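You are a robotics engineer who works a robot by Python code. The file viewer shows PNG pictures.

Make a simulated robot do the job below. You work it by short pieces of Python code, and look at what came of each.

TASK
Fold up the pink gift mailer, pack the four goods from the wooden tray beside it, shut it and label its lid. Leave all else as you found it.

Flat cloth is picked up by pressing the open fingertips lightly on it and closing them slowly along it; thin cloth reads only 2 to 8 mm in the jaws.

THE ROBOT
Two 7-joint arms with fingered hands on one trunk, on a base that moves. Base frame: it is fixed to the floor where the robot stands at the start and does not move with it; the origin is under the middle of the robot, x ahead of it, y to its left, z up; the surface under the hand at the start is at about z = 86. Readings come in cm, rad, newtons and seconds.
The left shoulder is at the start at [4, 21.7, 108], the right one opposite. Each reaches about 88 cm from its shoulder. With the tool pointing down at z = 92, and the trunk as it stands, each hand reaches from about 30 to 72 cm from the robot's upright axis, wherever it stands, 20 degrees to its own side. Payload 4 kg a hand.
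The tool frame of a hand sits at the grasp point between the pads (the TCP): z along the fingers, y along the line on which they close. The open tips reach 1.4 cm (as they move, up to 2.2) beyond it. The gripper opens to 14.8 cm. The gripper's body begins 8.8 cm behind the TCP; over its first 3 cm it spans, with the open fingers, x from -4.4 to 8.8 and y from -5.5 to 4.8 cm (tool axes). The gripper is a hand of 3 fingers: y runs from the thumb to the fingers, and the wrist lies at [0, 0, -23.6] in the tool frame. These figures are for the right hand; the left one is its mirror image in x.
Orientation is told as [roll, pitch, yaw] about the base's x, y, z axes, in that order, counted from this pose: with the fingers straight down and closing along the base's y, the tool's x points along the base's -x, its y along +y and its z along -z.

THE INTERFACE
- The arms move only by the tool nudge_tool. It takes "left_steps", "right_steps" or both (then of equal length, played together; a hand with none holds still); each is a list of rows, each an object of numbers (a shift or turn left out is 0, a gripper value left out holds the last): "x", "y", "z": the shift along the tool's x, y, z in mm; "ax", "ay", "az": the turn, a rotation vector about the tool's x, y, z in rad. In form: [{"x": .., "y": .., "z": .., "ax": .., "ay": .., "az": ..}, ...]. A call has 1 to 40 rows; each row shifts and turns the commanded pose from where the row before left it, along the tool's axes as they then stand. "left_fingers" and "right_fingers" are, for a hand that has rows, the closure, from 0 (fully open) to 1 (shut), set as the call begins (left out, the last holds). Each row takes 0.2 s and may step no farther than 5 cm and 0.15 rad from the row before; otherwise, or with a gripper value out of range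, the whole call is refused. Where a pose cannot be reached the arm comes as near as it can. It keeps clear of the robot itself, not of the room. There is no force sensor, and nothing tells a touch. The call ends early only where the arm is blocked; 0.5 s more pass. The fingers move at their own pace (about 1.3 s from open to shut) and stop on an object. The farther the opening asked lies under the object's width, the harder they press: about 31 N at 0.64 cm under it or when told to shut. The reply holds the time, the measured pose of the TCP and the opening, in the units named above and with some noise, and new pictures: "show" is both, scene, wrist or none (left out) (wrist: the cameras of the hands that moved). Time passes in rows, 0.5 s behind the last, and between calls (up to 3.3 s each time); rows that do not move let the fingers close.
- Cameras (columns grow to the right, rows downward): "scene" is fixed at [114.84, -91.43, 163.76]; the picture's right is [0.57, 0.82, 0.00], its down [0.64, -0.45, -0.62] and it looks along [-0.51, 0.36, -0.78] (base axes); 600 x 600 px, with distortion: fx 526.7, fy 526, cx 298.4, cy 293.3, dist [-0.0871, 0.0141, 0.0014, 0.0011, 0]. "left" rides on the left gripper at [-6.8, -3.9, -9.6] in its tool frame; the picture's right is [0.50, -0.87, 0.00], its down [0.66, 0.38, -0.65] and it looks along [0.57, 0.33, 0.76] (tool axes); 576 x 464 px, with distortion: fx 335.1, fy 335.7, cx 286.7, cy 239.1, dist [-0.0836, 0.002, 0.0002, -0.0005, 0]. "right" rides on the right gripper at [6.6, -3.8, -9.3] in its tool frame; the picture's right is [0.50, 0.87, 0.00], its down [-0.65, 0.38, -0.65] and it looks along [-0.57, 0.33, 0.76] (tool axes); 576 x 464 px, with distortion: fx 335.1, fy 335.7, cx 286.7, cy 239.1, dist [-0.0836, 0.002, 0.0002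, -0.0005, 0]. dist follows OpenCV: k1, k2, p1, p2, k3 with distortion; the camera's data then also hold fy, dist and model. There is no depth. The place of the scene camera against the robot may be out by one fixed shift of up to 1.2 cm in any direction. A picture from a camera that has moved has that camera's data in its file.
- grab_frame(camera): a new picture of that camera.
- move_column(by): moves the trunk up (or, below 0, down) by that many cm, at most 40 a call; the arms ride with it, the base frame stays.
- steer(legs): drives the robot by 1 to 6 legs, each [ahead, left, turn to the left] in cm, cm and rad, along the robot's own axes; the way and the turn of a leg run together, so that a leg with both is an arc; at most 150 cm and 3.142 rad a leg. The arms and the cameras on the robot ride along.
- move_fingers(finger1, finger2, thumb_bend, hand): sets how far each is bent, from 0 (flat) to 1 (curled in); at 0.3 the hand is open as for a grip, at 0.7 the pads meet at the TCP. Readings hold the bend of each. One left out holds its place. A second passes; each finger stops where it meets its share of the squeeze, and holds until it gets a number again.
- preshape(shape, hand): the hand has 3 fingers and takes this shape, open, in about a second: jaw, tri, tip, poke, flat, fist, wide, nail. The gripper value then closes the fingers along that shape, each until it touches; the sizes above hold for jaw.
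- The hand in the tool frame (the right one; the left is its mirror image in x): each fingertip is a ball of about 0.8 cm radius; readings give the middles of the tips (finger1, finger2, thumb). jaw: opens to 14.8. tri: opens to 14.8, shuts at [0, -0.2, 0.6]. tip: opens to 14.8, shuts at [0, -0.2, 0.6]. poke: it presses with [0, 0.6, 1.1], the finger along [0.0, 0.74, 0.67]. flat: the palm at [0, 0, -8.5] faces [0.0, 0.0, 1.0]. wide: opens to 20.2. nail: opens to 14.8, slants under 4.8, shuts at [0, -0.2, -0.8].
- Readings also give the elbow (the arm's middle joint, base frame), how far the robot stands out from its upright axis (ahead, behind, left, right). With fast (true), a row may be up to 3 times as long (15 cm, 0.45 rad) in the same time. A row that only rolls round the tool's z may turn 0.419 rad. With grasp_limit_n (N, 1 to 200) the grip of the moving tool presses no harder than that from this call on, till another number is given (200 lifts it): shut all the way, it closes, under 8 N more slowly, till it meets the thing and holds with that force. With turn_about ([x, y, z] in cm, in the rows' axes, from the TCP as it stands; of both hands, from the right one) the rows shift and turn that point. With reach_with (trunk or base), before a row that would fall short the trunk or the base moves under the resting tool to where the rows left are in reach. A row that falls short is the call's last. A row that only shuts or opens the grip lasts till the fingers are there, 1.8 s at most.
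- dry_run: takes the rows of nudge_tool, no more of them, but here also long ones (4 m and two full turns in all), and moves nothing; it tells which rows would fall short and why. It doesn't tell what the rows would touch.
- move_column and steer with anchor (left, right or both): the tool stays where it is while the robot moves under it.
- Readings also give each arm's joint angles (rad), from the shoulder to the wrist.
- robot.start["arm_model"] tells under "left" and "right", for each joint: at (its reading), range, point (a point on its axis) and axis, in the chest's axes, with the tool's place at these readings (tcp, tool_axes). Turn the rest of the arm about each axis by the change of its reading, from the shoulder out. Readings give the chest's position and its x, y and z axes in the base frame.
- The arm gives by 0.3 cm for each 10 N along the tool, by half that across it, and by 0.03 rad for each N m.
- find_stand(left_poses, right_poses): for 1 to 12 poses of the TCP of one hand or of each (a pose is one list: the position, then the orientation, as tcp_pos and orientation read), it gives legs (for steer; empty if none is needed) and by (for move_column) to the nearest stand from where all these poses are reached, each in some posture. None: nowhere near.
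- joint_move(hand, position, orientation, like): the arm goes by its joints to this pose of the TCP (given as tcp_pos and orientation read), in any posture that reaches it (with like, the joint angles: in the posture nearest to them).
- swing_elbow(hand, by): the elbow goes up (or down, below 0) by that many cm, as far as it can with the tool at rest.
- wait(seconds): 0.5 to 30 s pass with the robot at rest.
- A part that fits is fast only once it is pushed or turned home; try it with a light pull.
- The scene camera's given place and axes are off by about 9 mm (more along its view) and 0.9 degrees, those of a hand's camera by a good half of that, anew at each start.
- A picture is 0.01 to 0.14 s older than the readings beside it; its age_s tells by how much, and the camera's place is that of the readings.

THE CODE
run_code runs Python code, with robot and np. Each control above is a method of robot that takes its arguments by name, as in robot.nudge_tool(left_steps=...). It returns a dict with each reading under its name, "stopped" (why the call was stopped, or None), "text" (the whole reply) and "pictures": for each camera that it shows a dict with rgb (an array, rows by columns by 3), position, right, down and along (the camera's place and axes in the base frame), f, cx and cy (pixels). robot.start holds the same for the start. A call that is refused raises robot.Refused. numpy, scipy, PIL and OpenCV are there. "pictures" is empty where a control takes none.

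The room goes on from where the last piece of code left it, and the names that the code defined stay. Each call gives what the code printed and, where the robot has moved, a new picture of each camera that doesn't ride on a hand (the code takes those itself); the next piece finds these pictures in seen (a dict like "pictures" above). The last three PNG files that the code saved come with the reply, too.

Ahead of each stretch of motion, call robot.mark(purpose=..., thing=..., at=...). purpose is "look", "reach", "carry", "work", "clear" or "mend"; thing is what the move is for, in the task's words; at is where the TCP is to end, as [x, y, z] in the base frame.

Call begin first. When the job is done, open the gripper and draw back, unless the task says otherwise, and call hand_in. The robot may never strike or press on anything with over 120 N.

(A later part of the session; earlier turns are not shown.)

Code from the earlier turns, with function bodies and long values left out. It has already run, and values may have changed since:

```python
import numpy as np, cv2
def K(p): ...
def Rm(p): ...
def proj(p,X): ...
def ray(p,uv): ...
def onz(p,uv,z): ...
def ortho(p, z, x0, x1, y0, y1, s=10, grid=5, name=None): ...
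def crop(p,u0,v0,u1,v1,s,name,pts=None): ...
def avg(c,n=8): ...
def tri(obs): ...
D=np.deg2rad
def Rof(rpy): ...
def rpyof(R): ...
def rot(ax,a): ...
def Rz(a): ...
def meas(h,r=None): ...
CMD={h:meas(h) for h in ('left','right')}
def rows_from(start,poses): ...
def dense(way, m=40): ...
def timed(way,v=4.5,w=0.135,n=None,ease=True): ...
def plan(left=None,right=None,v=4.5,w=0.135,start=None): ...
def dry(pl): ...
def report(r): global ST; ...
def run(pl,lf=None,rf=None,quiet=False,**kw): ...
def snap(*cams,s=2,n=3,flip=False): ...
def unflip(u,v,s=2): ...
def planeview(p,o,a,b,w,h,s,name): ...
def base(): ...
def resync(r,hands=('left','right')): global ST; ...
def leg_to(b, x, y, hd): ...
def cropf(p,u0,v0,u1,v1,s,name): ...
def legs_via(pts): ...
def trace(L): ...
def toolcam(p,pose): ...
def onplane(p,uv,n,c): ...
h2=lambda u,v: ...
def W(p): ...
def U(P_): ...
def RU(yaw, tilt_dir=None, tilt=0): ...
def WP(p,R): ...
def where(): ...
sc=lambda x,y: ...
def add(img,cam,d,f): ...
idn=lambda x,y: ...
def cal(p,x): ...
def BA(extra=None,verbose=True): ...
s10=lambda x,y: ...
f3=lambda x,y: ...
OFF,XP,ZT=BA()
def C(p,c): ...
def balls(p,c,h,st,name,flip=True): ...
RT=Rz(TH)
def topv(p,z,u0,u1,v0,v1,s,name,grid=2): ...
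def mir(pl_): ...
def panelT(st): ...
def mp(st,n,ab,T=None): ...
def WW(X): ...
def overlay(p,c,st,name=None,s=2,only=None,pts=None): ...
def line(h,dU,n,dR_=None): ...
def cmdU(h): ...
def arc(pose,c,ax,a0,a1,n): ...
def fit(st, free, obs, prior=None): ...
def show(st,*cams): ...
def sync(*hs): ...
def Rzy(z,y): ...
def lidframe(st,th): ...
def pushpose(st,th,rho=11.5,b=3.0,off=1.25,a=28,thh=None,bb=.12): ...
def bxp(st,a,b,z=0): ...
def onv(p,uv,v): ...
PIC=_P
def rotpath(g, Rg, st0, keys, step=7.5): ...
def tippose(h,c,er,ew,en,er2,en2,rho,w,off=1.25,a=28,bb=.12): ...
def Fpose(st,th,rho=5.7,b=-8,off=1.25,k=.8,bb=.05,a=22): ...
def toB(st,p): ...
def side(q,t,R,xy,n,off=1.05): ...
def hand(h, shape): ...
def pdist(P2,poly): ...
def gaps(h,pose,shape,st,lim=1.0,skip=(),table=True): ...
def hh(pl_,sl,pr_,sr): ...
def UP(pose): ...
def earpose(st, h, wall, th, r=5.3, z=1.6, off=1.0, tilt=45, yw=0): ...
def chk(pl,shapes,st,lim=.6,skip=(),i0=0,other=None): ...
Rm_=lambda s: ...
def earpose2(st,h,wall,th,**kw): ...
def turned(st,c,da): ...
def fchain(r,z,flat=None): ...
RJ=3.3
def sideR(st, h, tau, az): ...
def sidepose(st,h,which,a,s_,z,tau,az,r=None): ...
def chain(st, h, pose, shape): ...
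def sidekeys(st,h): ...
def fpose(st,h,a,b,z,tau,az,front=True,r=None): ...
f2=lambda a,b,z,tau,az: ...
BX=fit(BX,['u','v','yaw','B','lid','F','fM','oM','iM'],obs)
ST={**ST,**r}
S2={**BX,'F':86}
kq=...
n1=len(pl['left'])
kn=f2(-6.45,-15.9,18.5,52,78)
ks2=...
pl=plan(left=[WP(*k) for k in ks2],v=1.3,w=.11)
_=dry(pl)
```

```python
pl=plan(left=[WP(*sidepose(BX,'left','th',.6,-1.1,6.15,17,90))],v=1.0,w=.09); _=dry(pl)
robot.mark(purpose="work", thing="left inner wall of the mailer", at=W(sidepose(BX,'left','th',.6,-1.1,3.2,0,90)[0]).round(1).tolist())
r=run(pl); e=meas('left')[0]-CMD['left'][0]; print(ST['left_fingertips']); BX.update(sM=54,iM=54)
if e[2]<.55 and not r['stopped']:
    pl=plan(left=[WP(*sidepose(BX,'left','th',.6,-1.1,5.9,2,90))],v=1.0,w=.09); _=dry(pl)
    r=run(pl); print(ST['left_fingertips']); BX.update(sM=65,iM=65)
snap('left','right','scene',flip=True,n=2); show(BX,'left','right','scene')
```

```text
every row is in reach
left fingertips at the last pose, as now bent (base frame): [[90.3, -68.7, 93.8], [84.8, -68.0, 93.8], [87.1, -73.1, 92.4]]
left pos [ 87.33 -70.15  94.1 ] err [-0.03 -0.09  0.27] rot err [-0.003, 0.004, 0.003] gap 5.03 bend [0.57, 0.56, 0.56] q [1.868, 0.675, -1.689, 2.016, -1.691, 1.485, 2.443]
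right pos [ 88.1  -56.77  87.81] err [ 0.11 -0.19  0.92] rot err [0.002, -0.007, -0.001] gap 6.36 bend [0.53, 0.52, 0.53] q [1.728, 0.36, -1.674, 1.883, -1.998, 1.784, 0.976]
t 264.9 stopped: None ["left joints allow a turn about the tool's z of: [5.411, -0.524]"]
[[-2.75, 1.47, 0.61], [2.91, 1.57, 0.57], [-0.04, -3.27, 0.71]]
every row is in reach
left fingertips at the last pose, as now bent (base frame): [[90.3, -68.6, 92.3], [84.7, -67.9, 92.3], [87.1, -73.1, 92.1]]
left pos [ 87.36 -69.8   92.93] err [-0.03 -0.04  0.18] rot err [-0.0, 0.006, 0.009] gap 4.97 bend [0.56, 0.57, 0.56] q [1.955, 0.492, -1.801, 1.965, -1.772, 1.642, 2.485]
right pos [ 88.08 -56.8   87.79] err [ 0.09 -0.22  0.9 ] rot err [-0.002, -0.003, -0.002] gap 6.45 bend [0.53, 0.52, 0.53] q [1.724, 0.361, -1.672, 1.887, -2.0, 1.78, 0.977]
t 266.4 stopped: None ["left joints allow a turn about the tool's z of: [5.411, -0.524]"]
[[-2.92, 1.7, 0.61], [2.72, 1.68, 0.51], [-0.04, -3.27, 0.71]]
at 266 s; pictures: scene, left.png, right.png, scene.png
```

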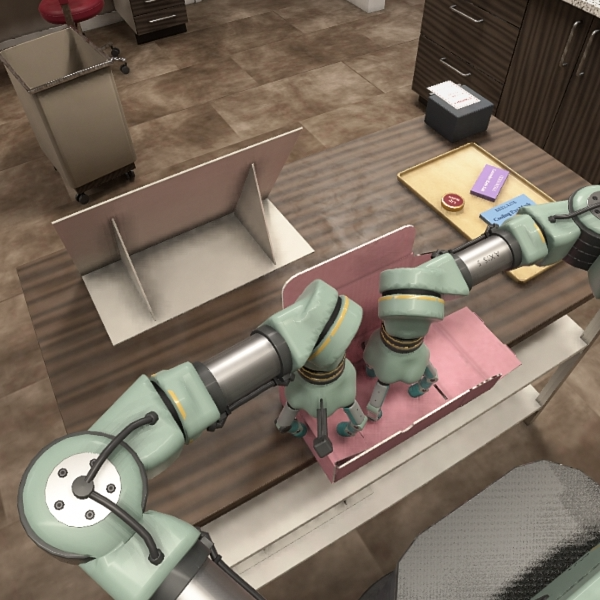

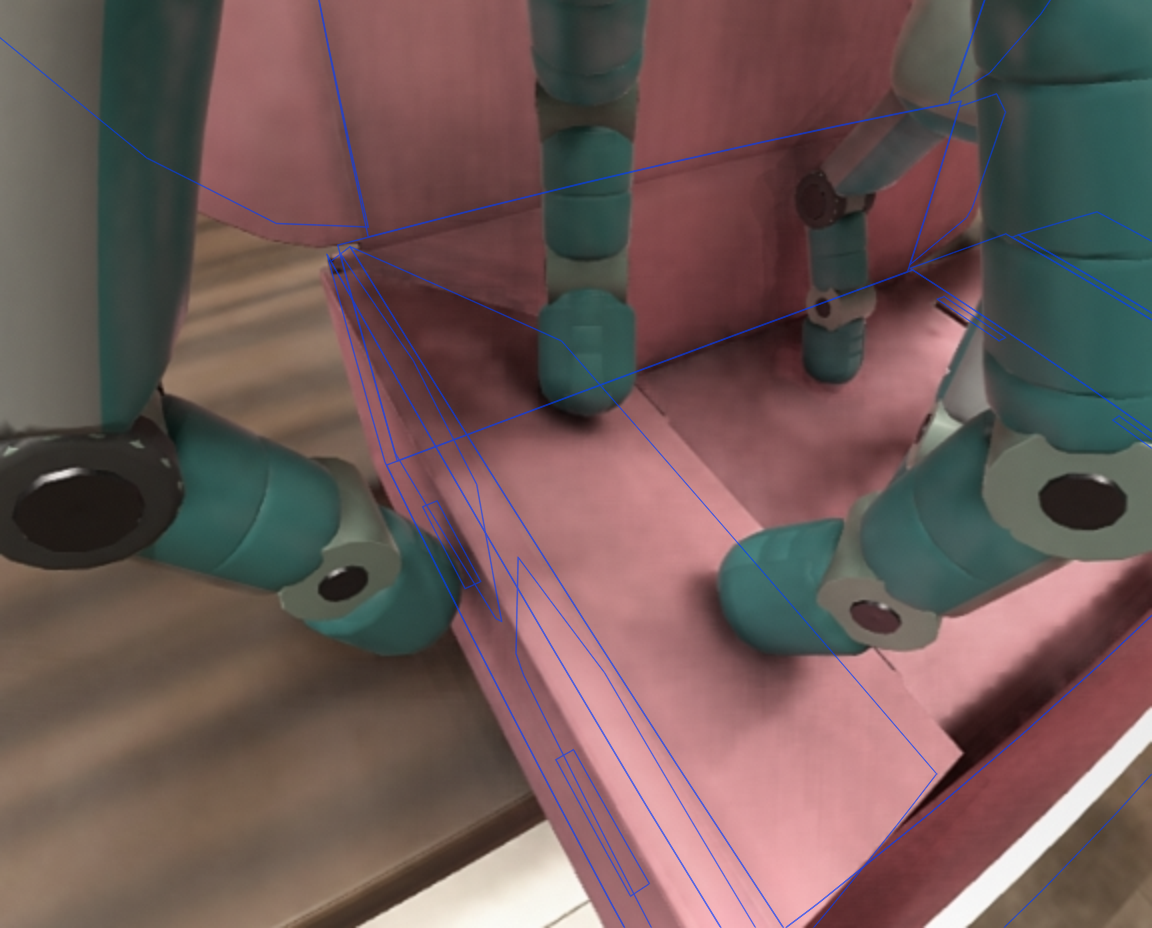

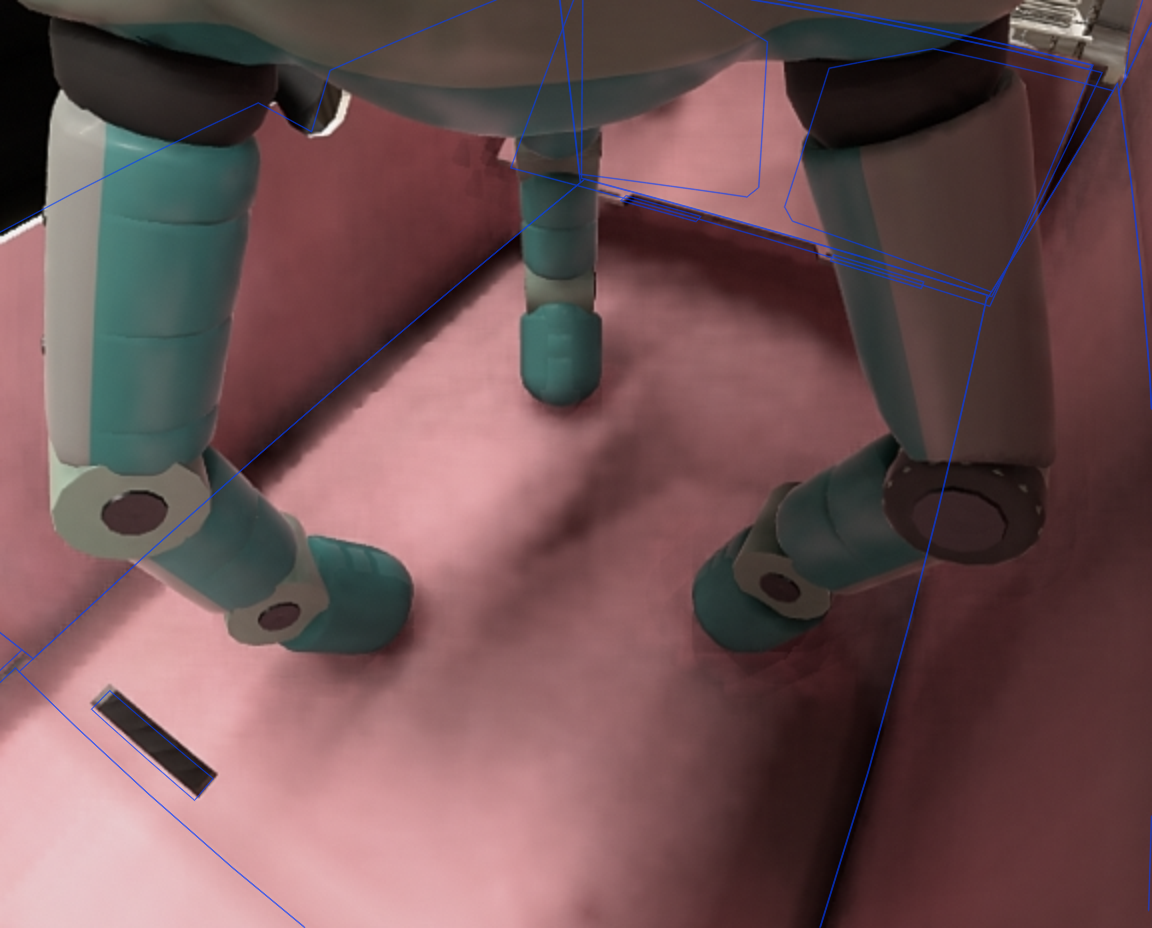

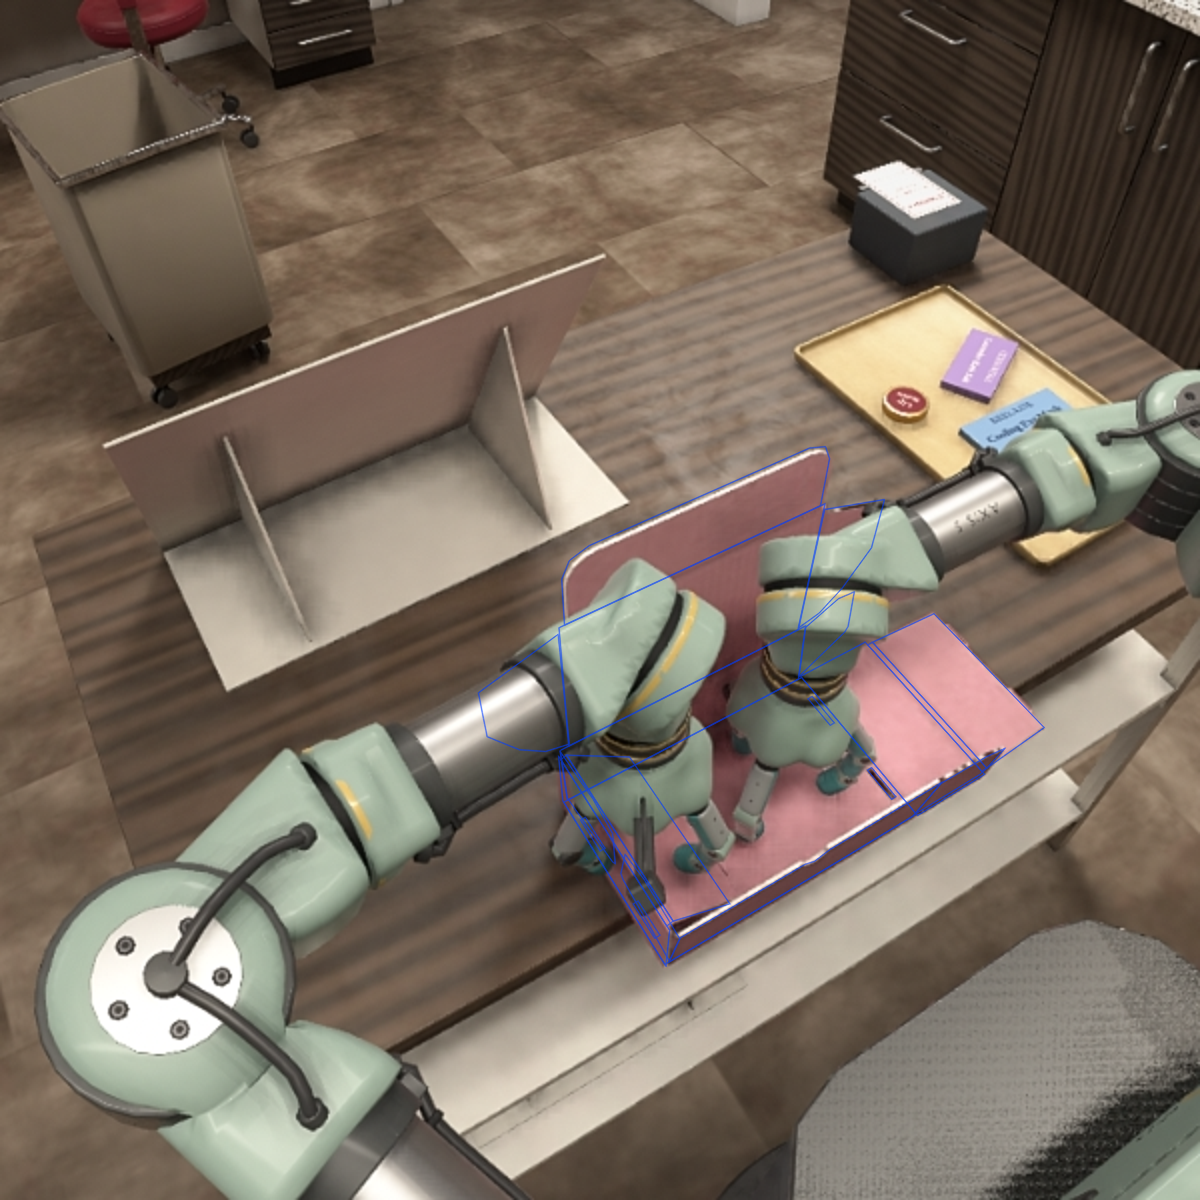

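```python
pl=plan(left=[WP(*sidepose(BX,'left','th',.4,-1.1,3.1,0,90))],v=.8); _=dry(pl)
r=run(pl); e=meas('left')[0]-CMD['left'][0]; print(ST['left_fingertips']); BX.update(sM=76,iM=76)
if e[2]<.55 and not r['stopped']:
    l=line('left',Rz(D(BX['yaw']))@[0,-1.45,0],2); r=run({'left':l+[l[-1]]*5},lf=1.0,grasp_limit_n=12); print(ST['left_fingertips']); print(r['text']); BX.update(sM=89,iM=89)
p,R=meas('left'); print(toB(BX,U(p+np.array(ST['left_fingertips'])@R.T)))
snap('left','right','scene',flip=True,n=2); show(BX,'left','right','scene')
```

```text
every row is in reach
left fingertips at the last pose, as now bent (base frame): [[90.2, -68.4, 89.3], [84.6, -67.8, 89.3], [86.9, -73.1, 89.3]]
left pos [ 87.21 -69.72  90.1 ] err [0.02 0.   0.26] rot err [0.002, 0.002, 0.006] gap 4.97 bend [0.57, 0.56, 0.56] q [1.906, 0.464, -1.838, 1.962, -1.82, 1.621, 2.515]
right pos [ 88.11 -56.75  87.8 ] err [ 0.12 -0.17  0.91] rot err [0.0, -0.007, -0.002] gap 6.28 bend [0.53, 0.53, 0.53] q [1.726, 0.361, -1.672, 1.887, -2.0, 1.782, 0.977]
t 268.1 stopped: None ["left joints allow a turn about the tool's z of: [5.411, -0.524]"]
[[-2.78, 1.58, 0.63], [2.92, 1.72, 0.6], [-0.04, -3.27, 0.71]]
left pos [ 87.28 -70.6   90.09] err [0.23 0.57 0.25] rot err [0.011, 0.005, 0.001] gap 2.66 bend [0.63, 0.63, 0.57] q [1.911, 0.501, -1.841, 1.981, -1.822, 1.618, 2.498]
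right pos [ 87.95 -56.55  87.81] err [-0.04  0.03  0.92] rot err [-0.0, -0.002, -0.003] gap 6.5 bend [0.53, 0.53, 0.52] q [1.726, 0.361, -1.674, 1.887, -2.0, 1.782, 0.979]
t 270.1 stopped: None ["left joints allow a turn about the tool's z of: [5.411, -0.524]"]
[[-1.41, 1.3, 0.95], [1.43, 1.27, 0.93], [-0.04, -3.27, 0.71]]
clock: 270.1
left_tcp_pos: [87.28, -70.6, 90.09]
left_orientation: [0.01, 0.006, -0.095]
left_finger_gap: 2.66
left_shape: jaw
left_bend: [0.63, 0.63, 0.57]
left_fingertips: [[-1.41, 1.3, 0.95], [1.43, 1.27, 0.93], [-0.04, -3.27, 0.71]]
left_joint angles: [1.911, 0.501, -1.841, 1.981, -1.822, 1.618, 2.498]
left_elbow: [92.62, -98.01, 118.92]
right_tcp_pos: [87.95, -56.55, 87.81]
right_orientation: [0.003, -0.005, -1.679]
right_finger_gap: 6.5
right_shape: jaw
right_bend: [0.53, 0.53, 0.52]
right_fingertips: [[3.45, 2.0, 0.47], [-3.33, 1.95, 0.45], [-0.02, -4.01, 0.49]]
right_joint angles: [1.726, 0.361, -1.674, 1.887, -2.0, 1.782, 0.979]
right_elbow: [95.17, -29.54, 113.74]
left joints allow a turn about the tool's z of: [5.411, -0.524]
trunk travel left (down, up): [-25.6, 25.0]
robot x, y, heading: [131.16, -64.42, 3.053]
stands out: [51.4, 27.6, 43.3, 37.7]
chest position: [130.75, -64.44, 108.42]
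chest axes: [[-0.9962, 0.0867, -0.0033], [-0.0867, -0.9962, 0.001], [-0.0032, 0.0013, 1.0]]
[[  1.98  -9.2    3.01]
 [ -0.86  -9.24   3.04]
 [  0.61 -13.78   3.21]]
at 271 s; pictures: scene, left.png, right.png, scene.png
```

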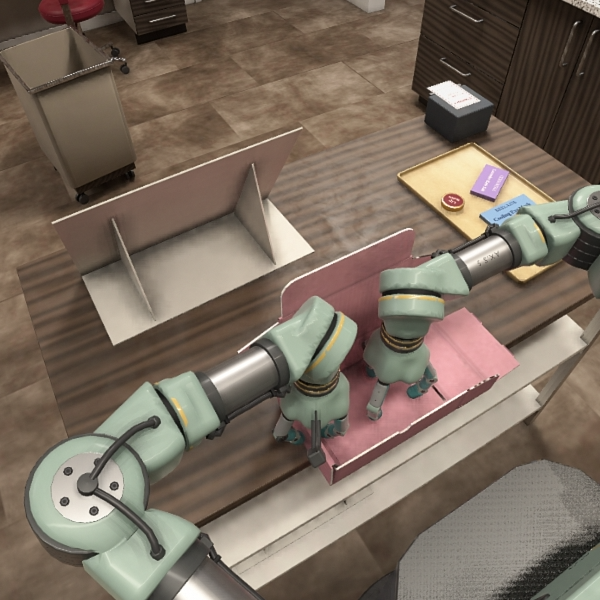

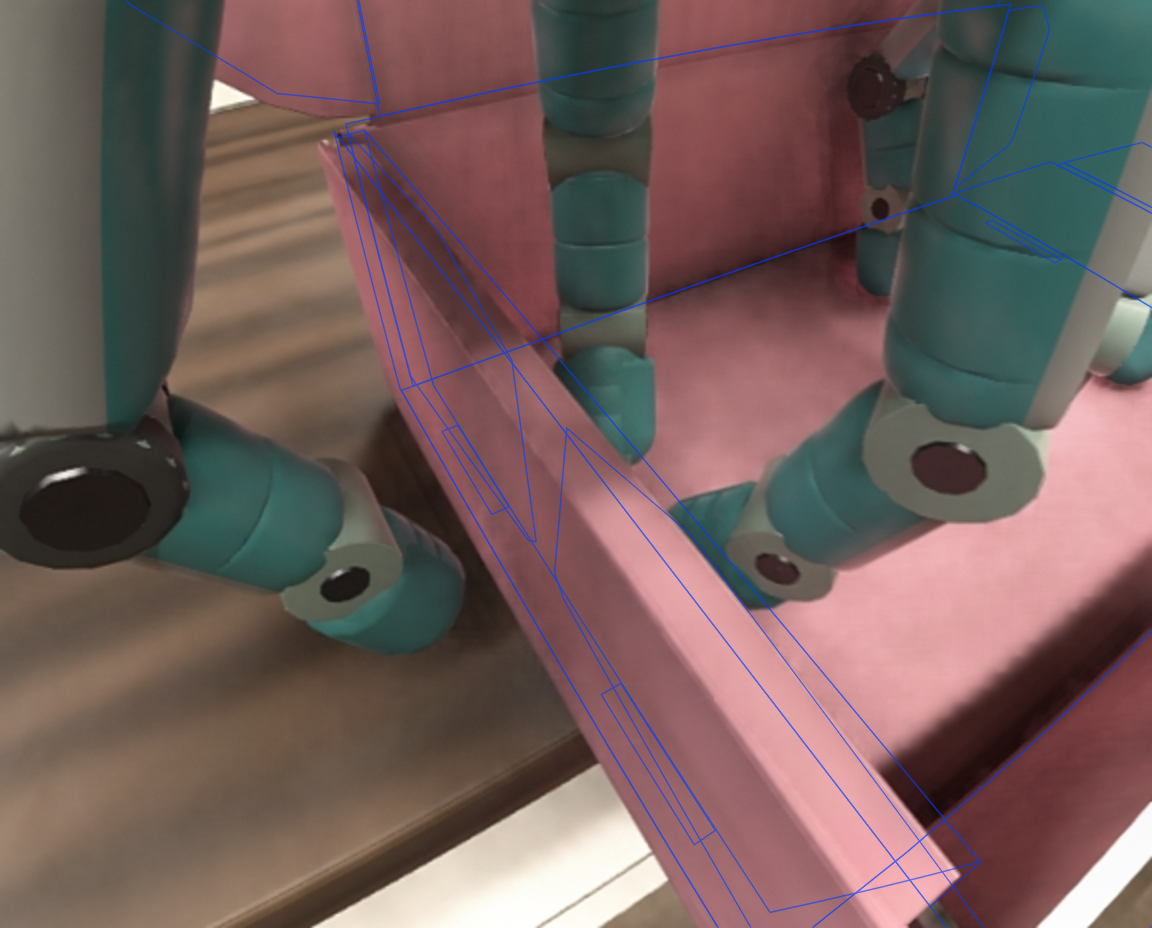

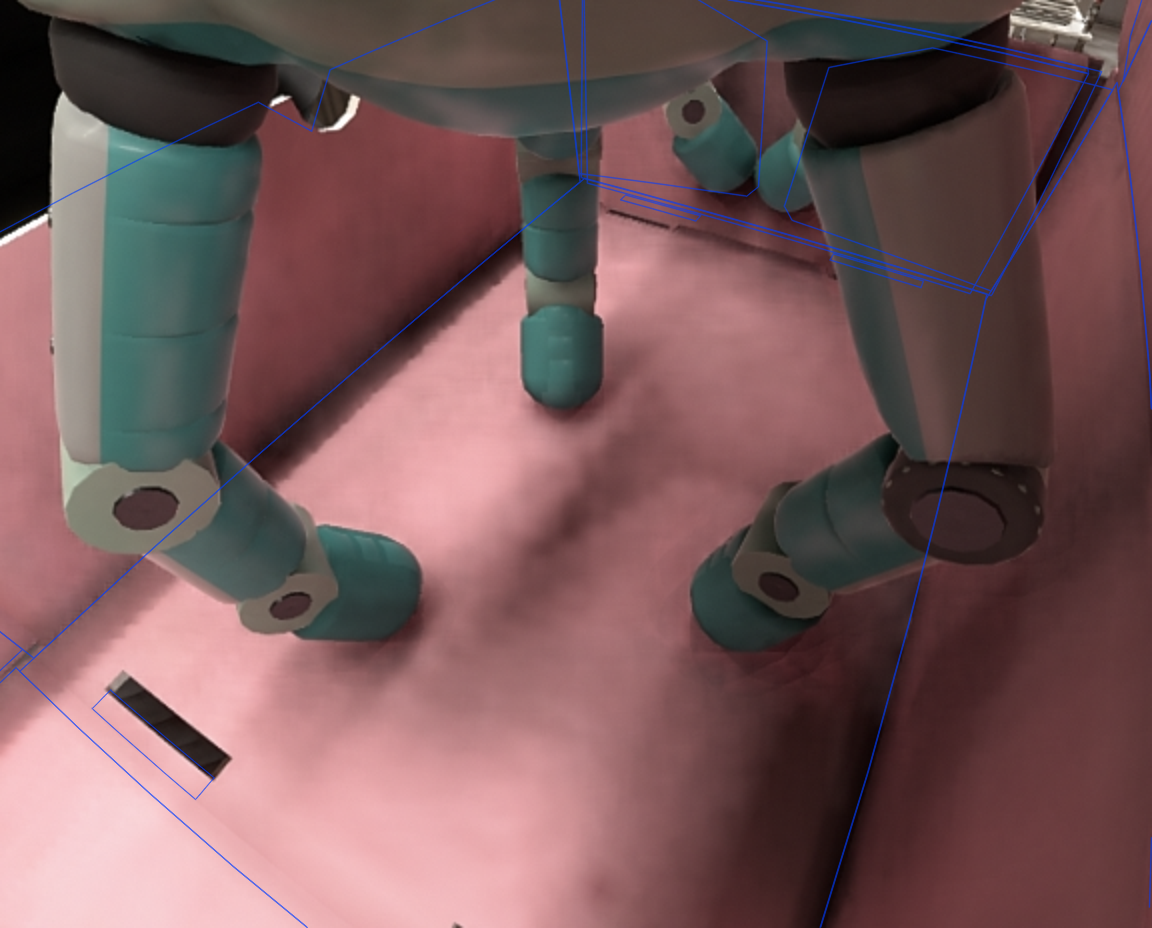

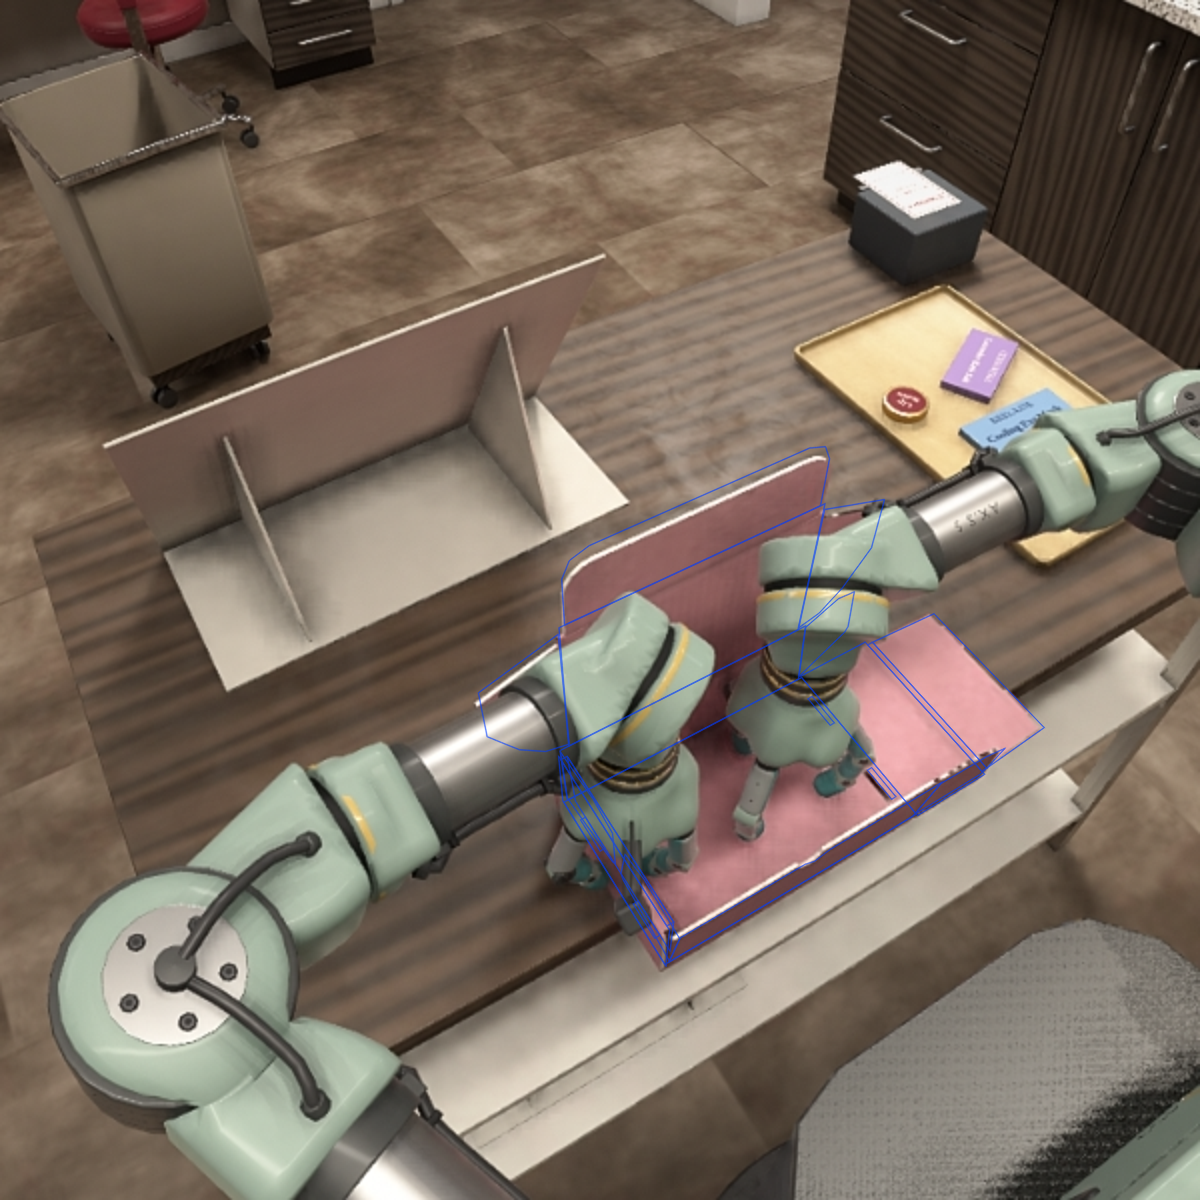

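```python
snap('left','right','scene',flip=True,n=8)
cropf(PIC['right'],560,20,1152,340,2.2,'a.png'); cropf(PIC['left'],280,80,700,480,2.6,'b.png'); cropf(PIC['left'],700,640,1100,928,3,'c.png')
```

```text
at 271 s; pictures: a.png, b.png, c.png
```

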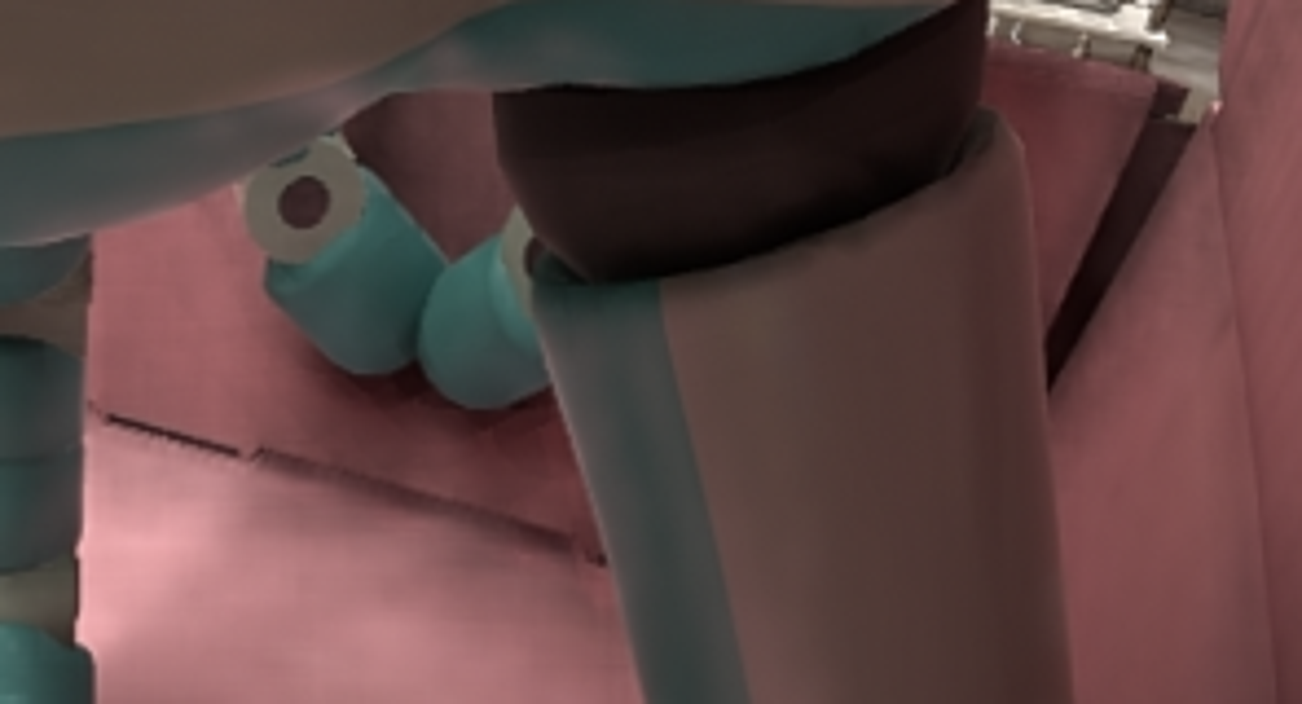

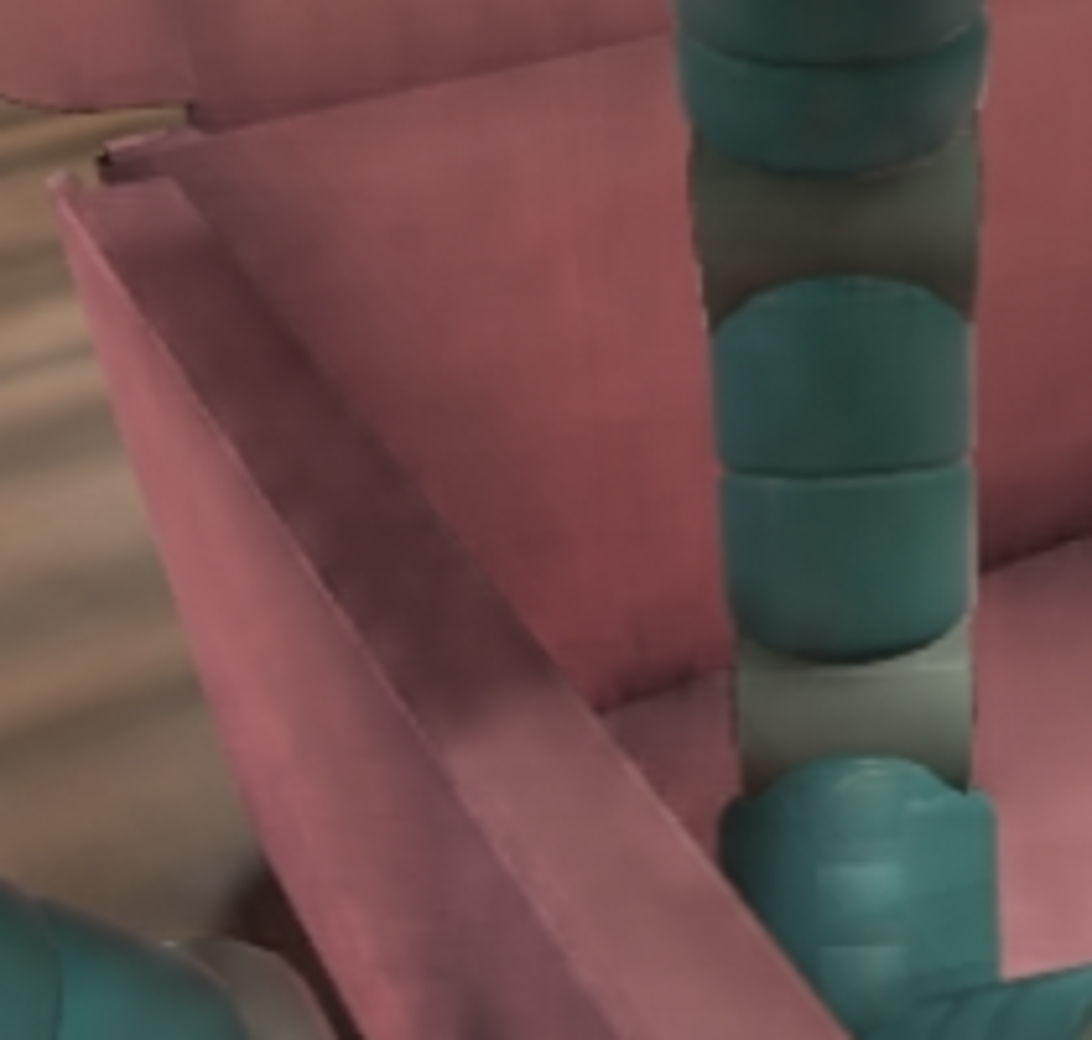

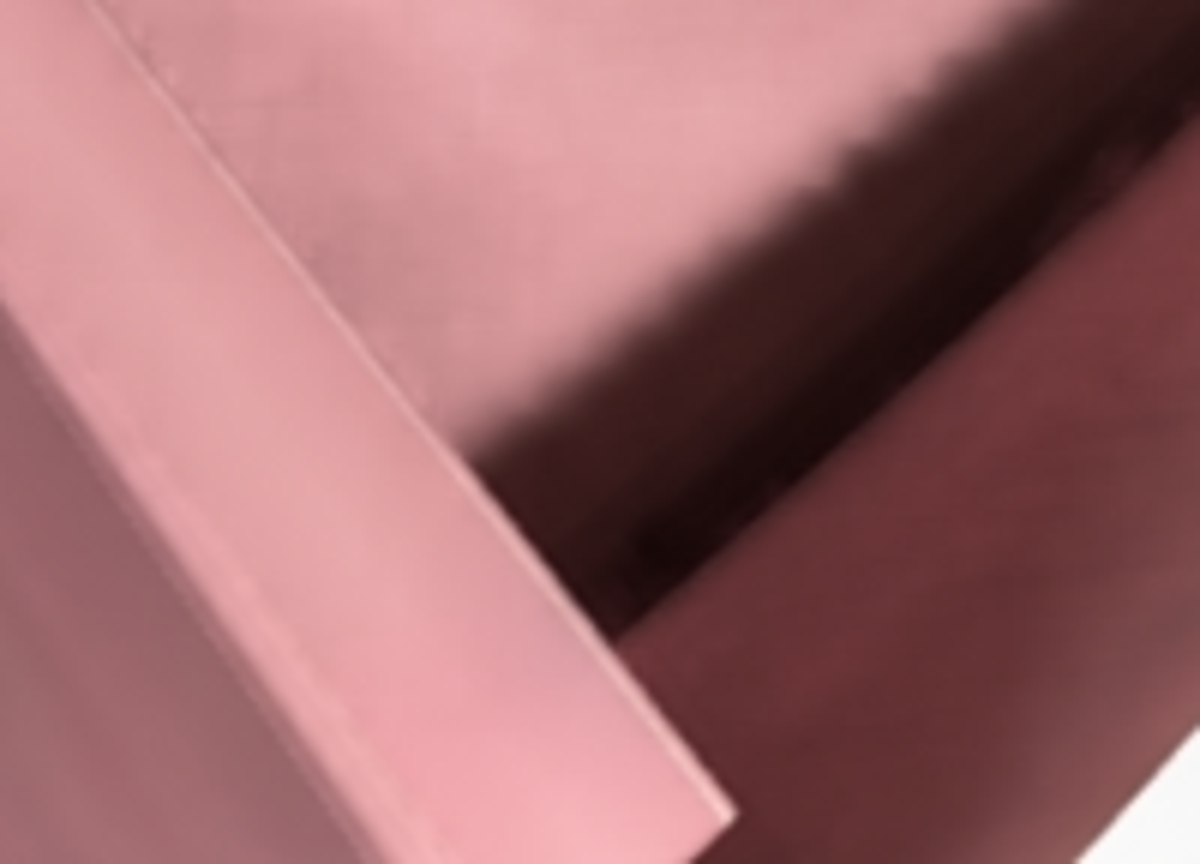

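```python
show(BX,'left','right','scene')
cl,cr=C(PIC['left'],'left'),C(PIC['right'],'right')
print(toB(BX,U(onz(cr,[unflip(672.7,228.6),unflip(679,223.6)],ZT+.17))))
X,e=tri([(cl,unflip(348.5,149.2)),(cr,unflip(1086,55.5))]); print('strip inner back corner',toB(BX,U(X)),e)
X,e=tri([(cl,unflip(302,148)),(cr,unflip(1099,59))]); print('outer back corner',toB(BX,U(X)),e)
X,e=tri([(cl,unflip(319,141)),(cr,unflip(1104,75))]); print('back wall corner',toB(BX,U(X)),e)
print(PIC['left']['position'],PIC['right']['position'])
```

```text
[[  2.94  -9.95   0.17]
 [  2.88 -10.39   0.17]]
strip inner back corner [[ -7.21 -11.84   7.37]] [0.25 0.25]
outer back corner [[ -7.69 -12.64   7.29]] [0.13 0.13]
back wall corner [[ -7.95 -12.2    7.13]] [0.03 0.03]
[ 93.42 -75.28  99.66] [ 84.67 -49.74  97.04]
at 271 s; pictures: left.png, right.png, scene.png
```

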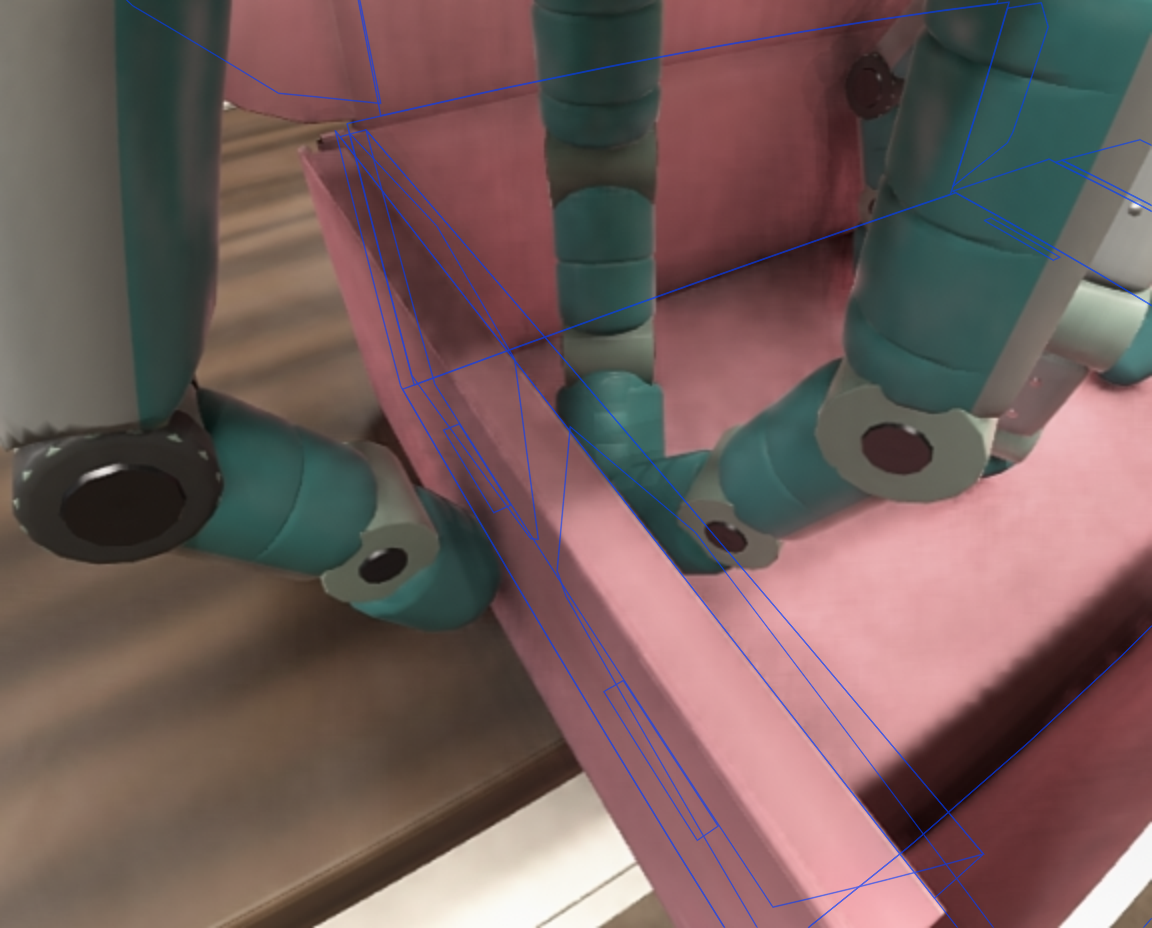

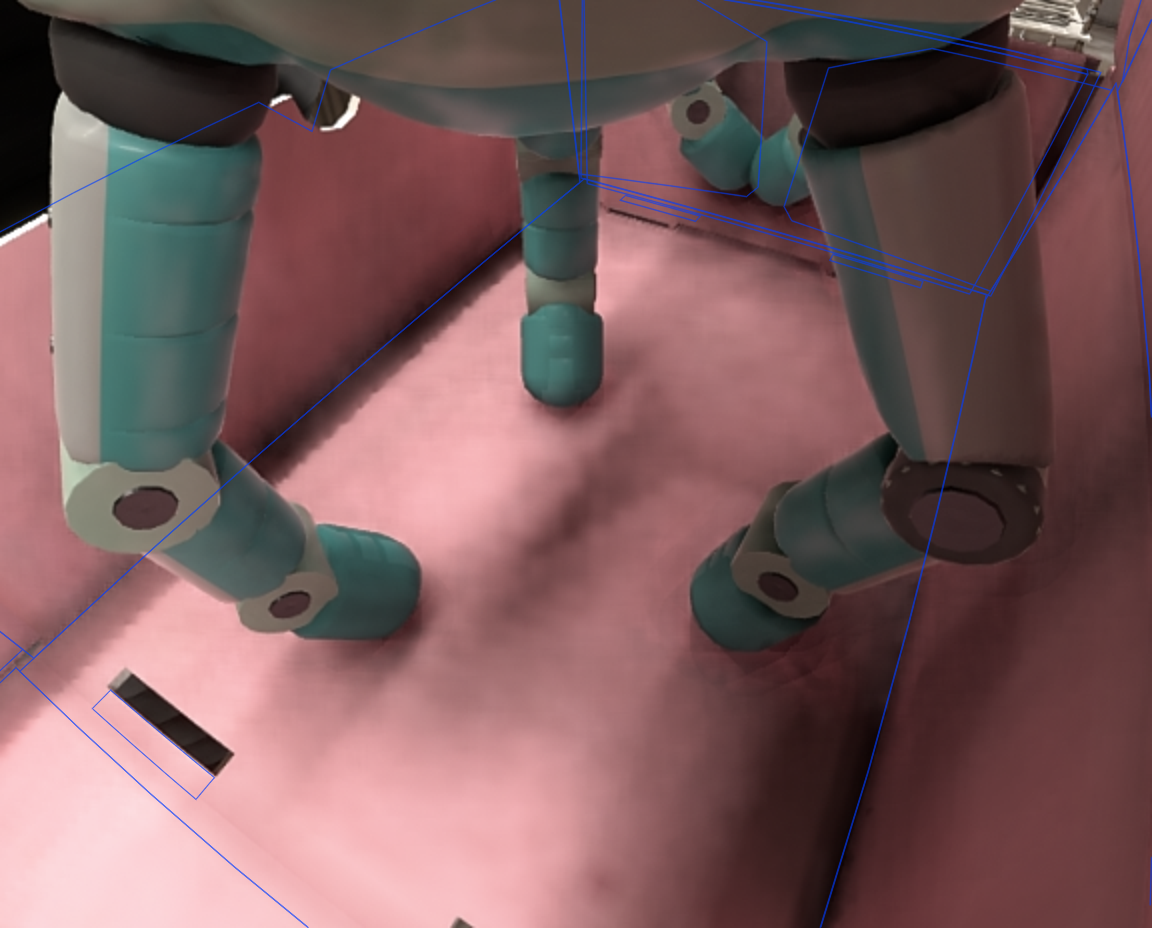

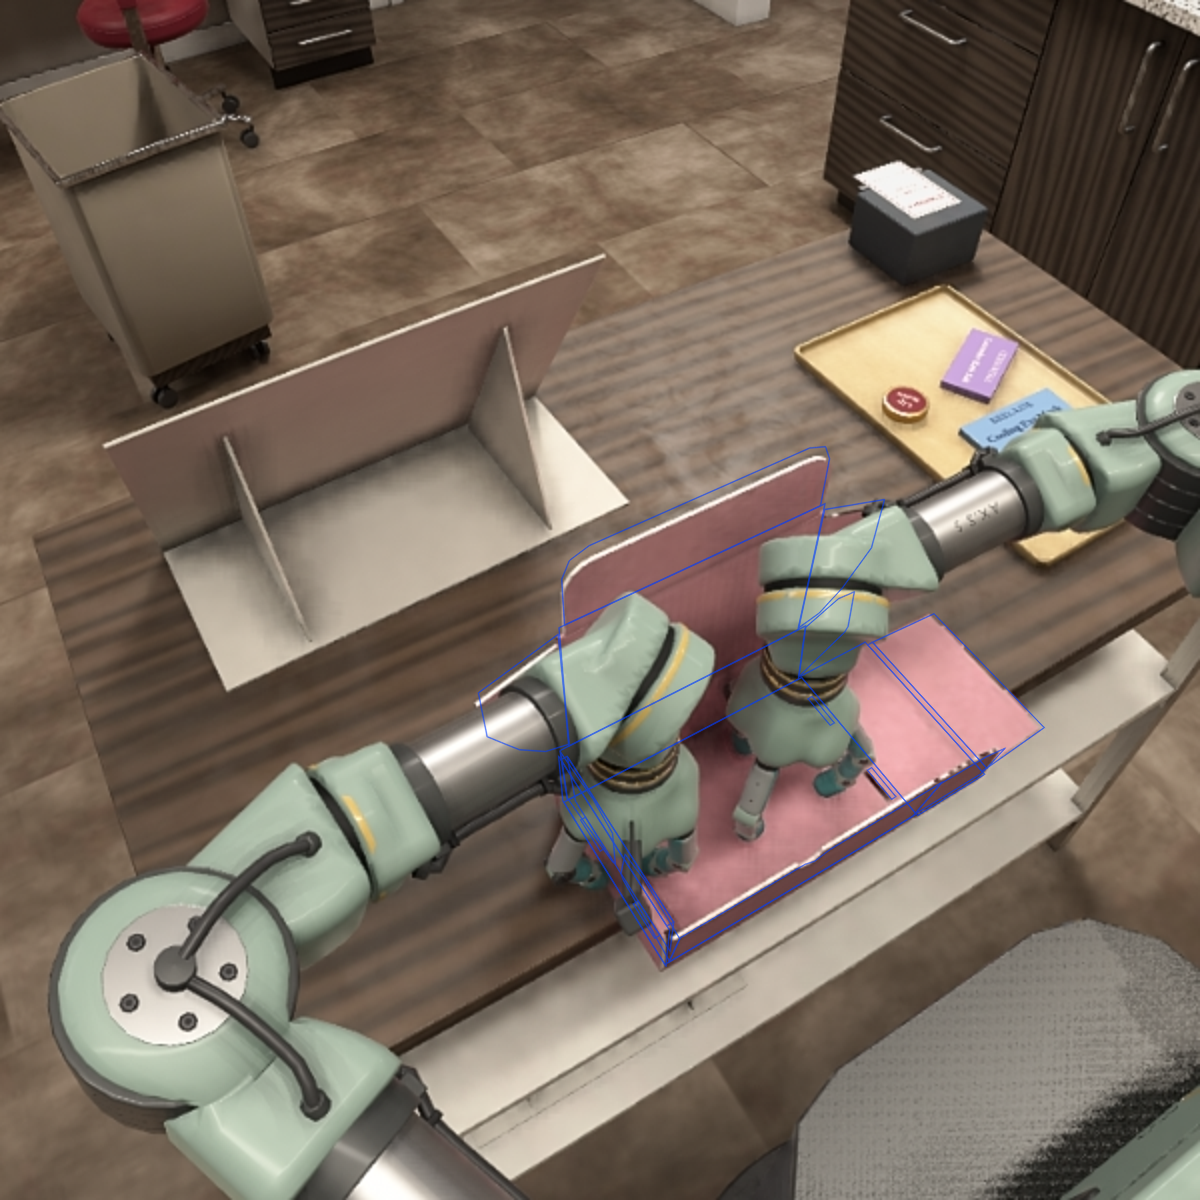

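```python
BX['v']+=.5; BX.update(B=87.5,F=85,oM=88.5,sM=88,iM=78)
c=bxp(BX,.5,-11.0,3.0); ax=Rz(D(BX['yaw']))@[1,0,0]
p0=cmdU('left'); l=[]
for k in (1,2,3):
    Q=rot(ax,D(8*k/3)); l.append(WP(c+Q@(p0[0]-c)+[0,0,.5*k/3],Q@p0[1]))
print(RT.T@l[-1][1][:,2], toB(BX,U(l[-1][0])),toB(BX,p0[0]))
d=line('right',[0,0,-.45],1)
pl={'left':l+[l[-1]]*4,'right':d*7}; _=dry(pl)
r=run(pl,grasp_limit_n=200); print(ST['left_fingertips'])
p,R=meas('left'); print(toB(BX,U(p+np.array(ST['left_fingertips'])@R.T)))
snap('left','right','scene',flip=True,n=2); show(BX,'left','right')
```

```text
[-0.   -0.14 -0.99] [[  0.4  -10.7    4.25]] [[  0.4 -10.6   3.7]]
every row is in reach
left fingertips at the last pose, as now bent (base frame): [[87.7, -70.4, 89.9], [86.5, -70.3, 89.9], [86.8, -73.7, 89.6]]
right fingertips at the last pose, as now bent (base frame): [[90.3, -53.6, 85.9], [89.6, -60.4, 86.0], [84.1, -56.2, 85.9]]
left pos [ 87.25 -71.12  90.25] err [ 0.21  0.15 -0.14] rot err [0.002, 0.001, -0.004] gap 1.6 bend [0.72, 0.71, 0.61] q [1.862, 0.606, -1.785, 2.014, -1.796, 1.536, 2.471]
right pos [ 87.97 -56.8   87.92] err [-0.02 -0.22  1.48] rot err [-0.001, -0.002, -0.008] gap 6.44 bend [0.53, 0.53, 0.53] q [1.724, 0.36, -1.672, 1.885, -2.002, 1.782, 0.984]
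t 272.4 stopped: None ["left joints allow a turn about the tool's z of: [5.411, -0.524]", "right joints allow a turn about the tool's z of: [2.618, -4.014]"]
[[-0.37, 0.02, 0.48], [0.57, 0.0, 0.49], [-0.07, -1.86, 0.15]]
[[  0.96 -10.45   3.64]
 [  0.02 -10.46   3.63]
 [  0.65 -12.36   3.7 ]]
at 272 s; pictures: scene, scene.png, left.png, right.png
```

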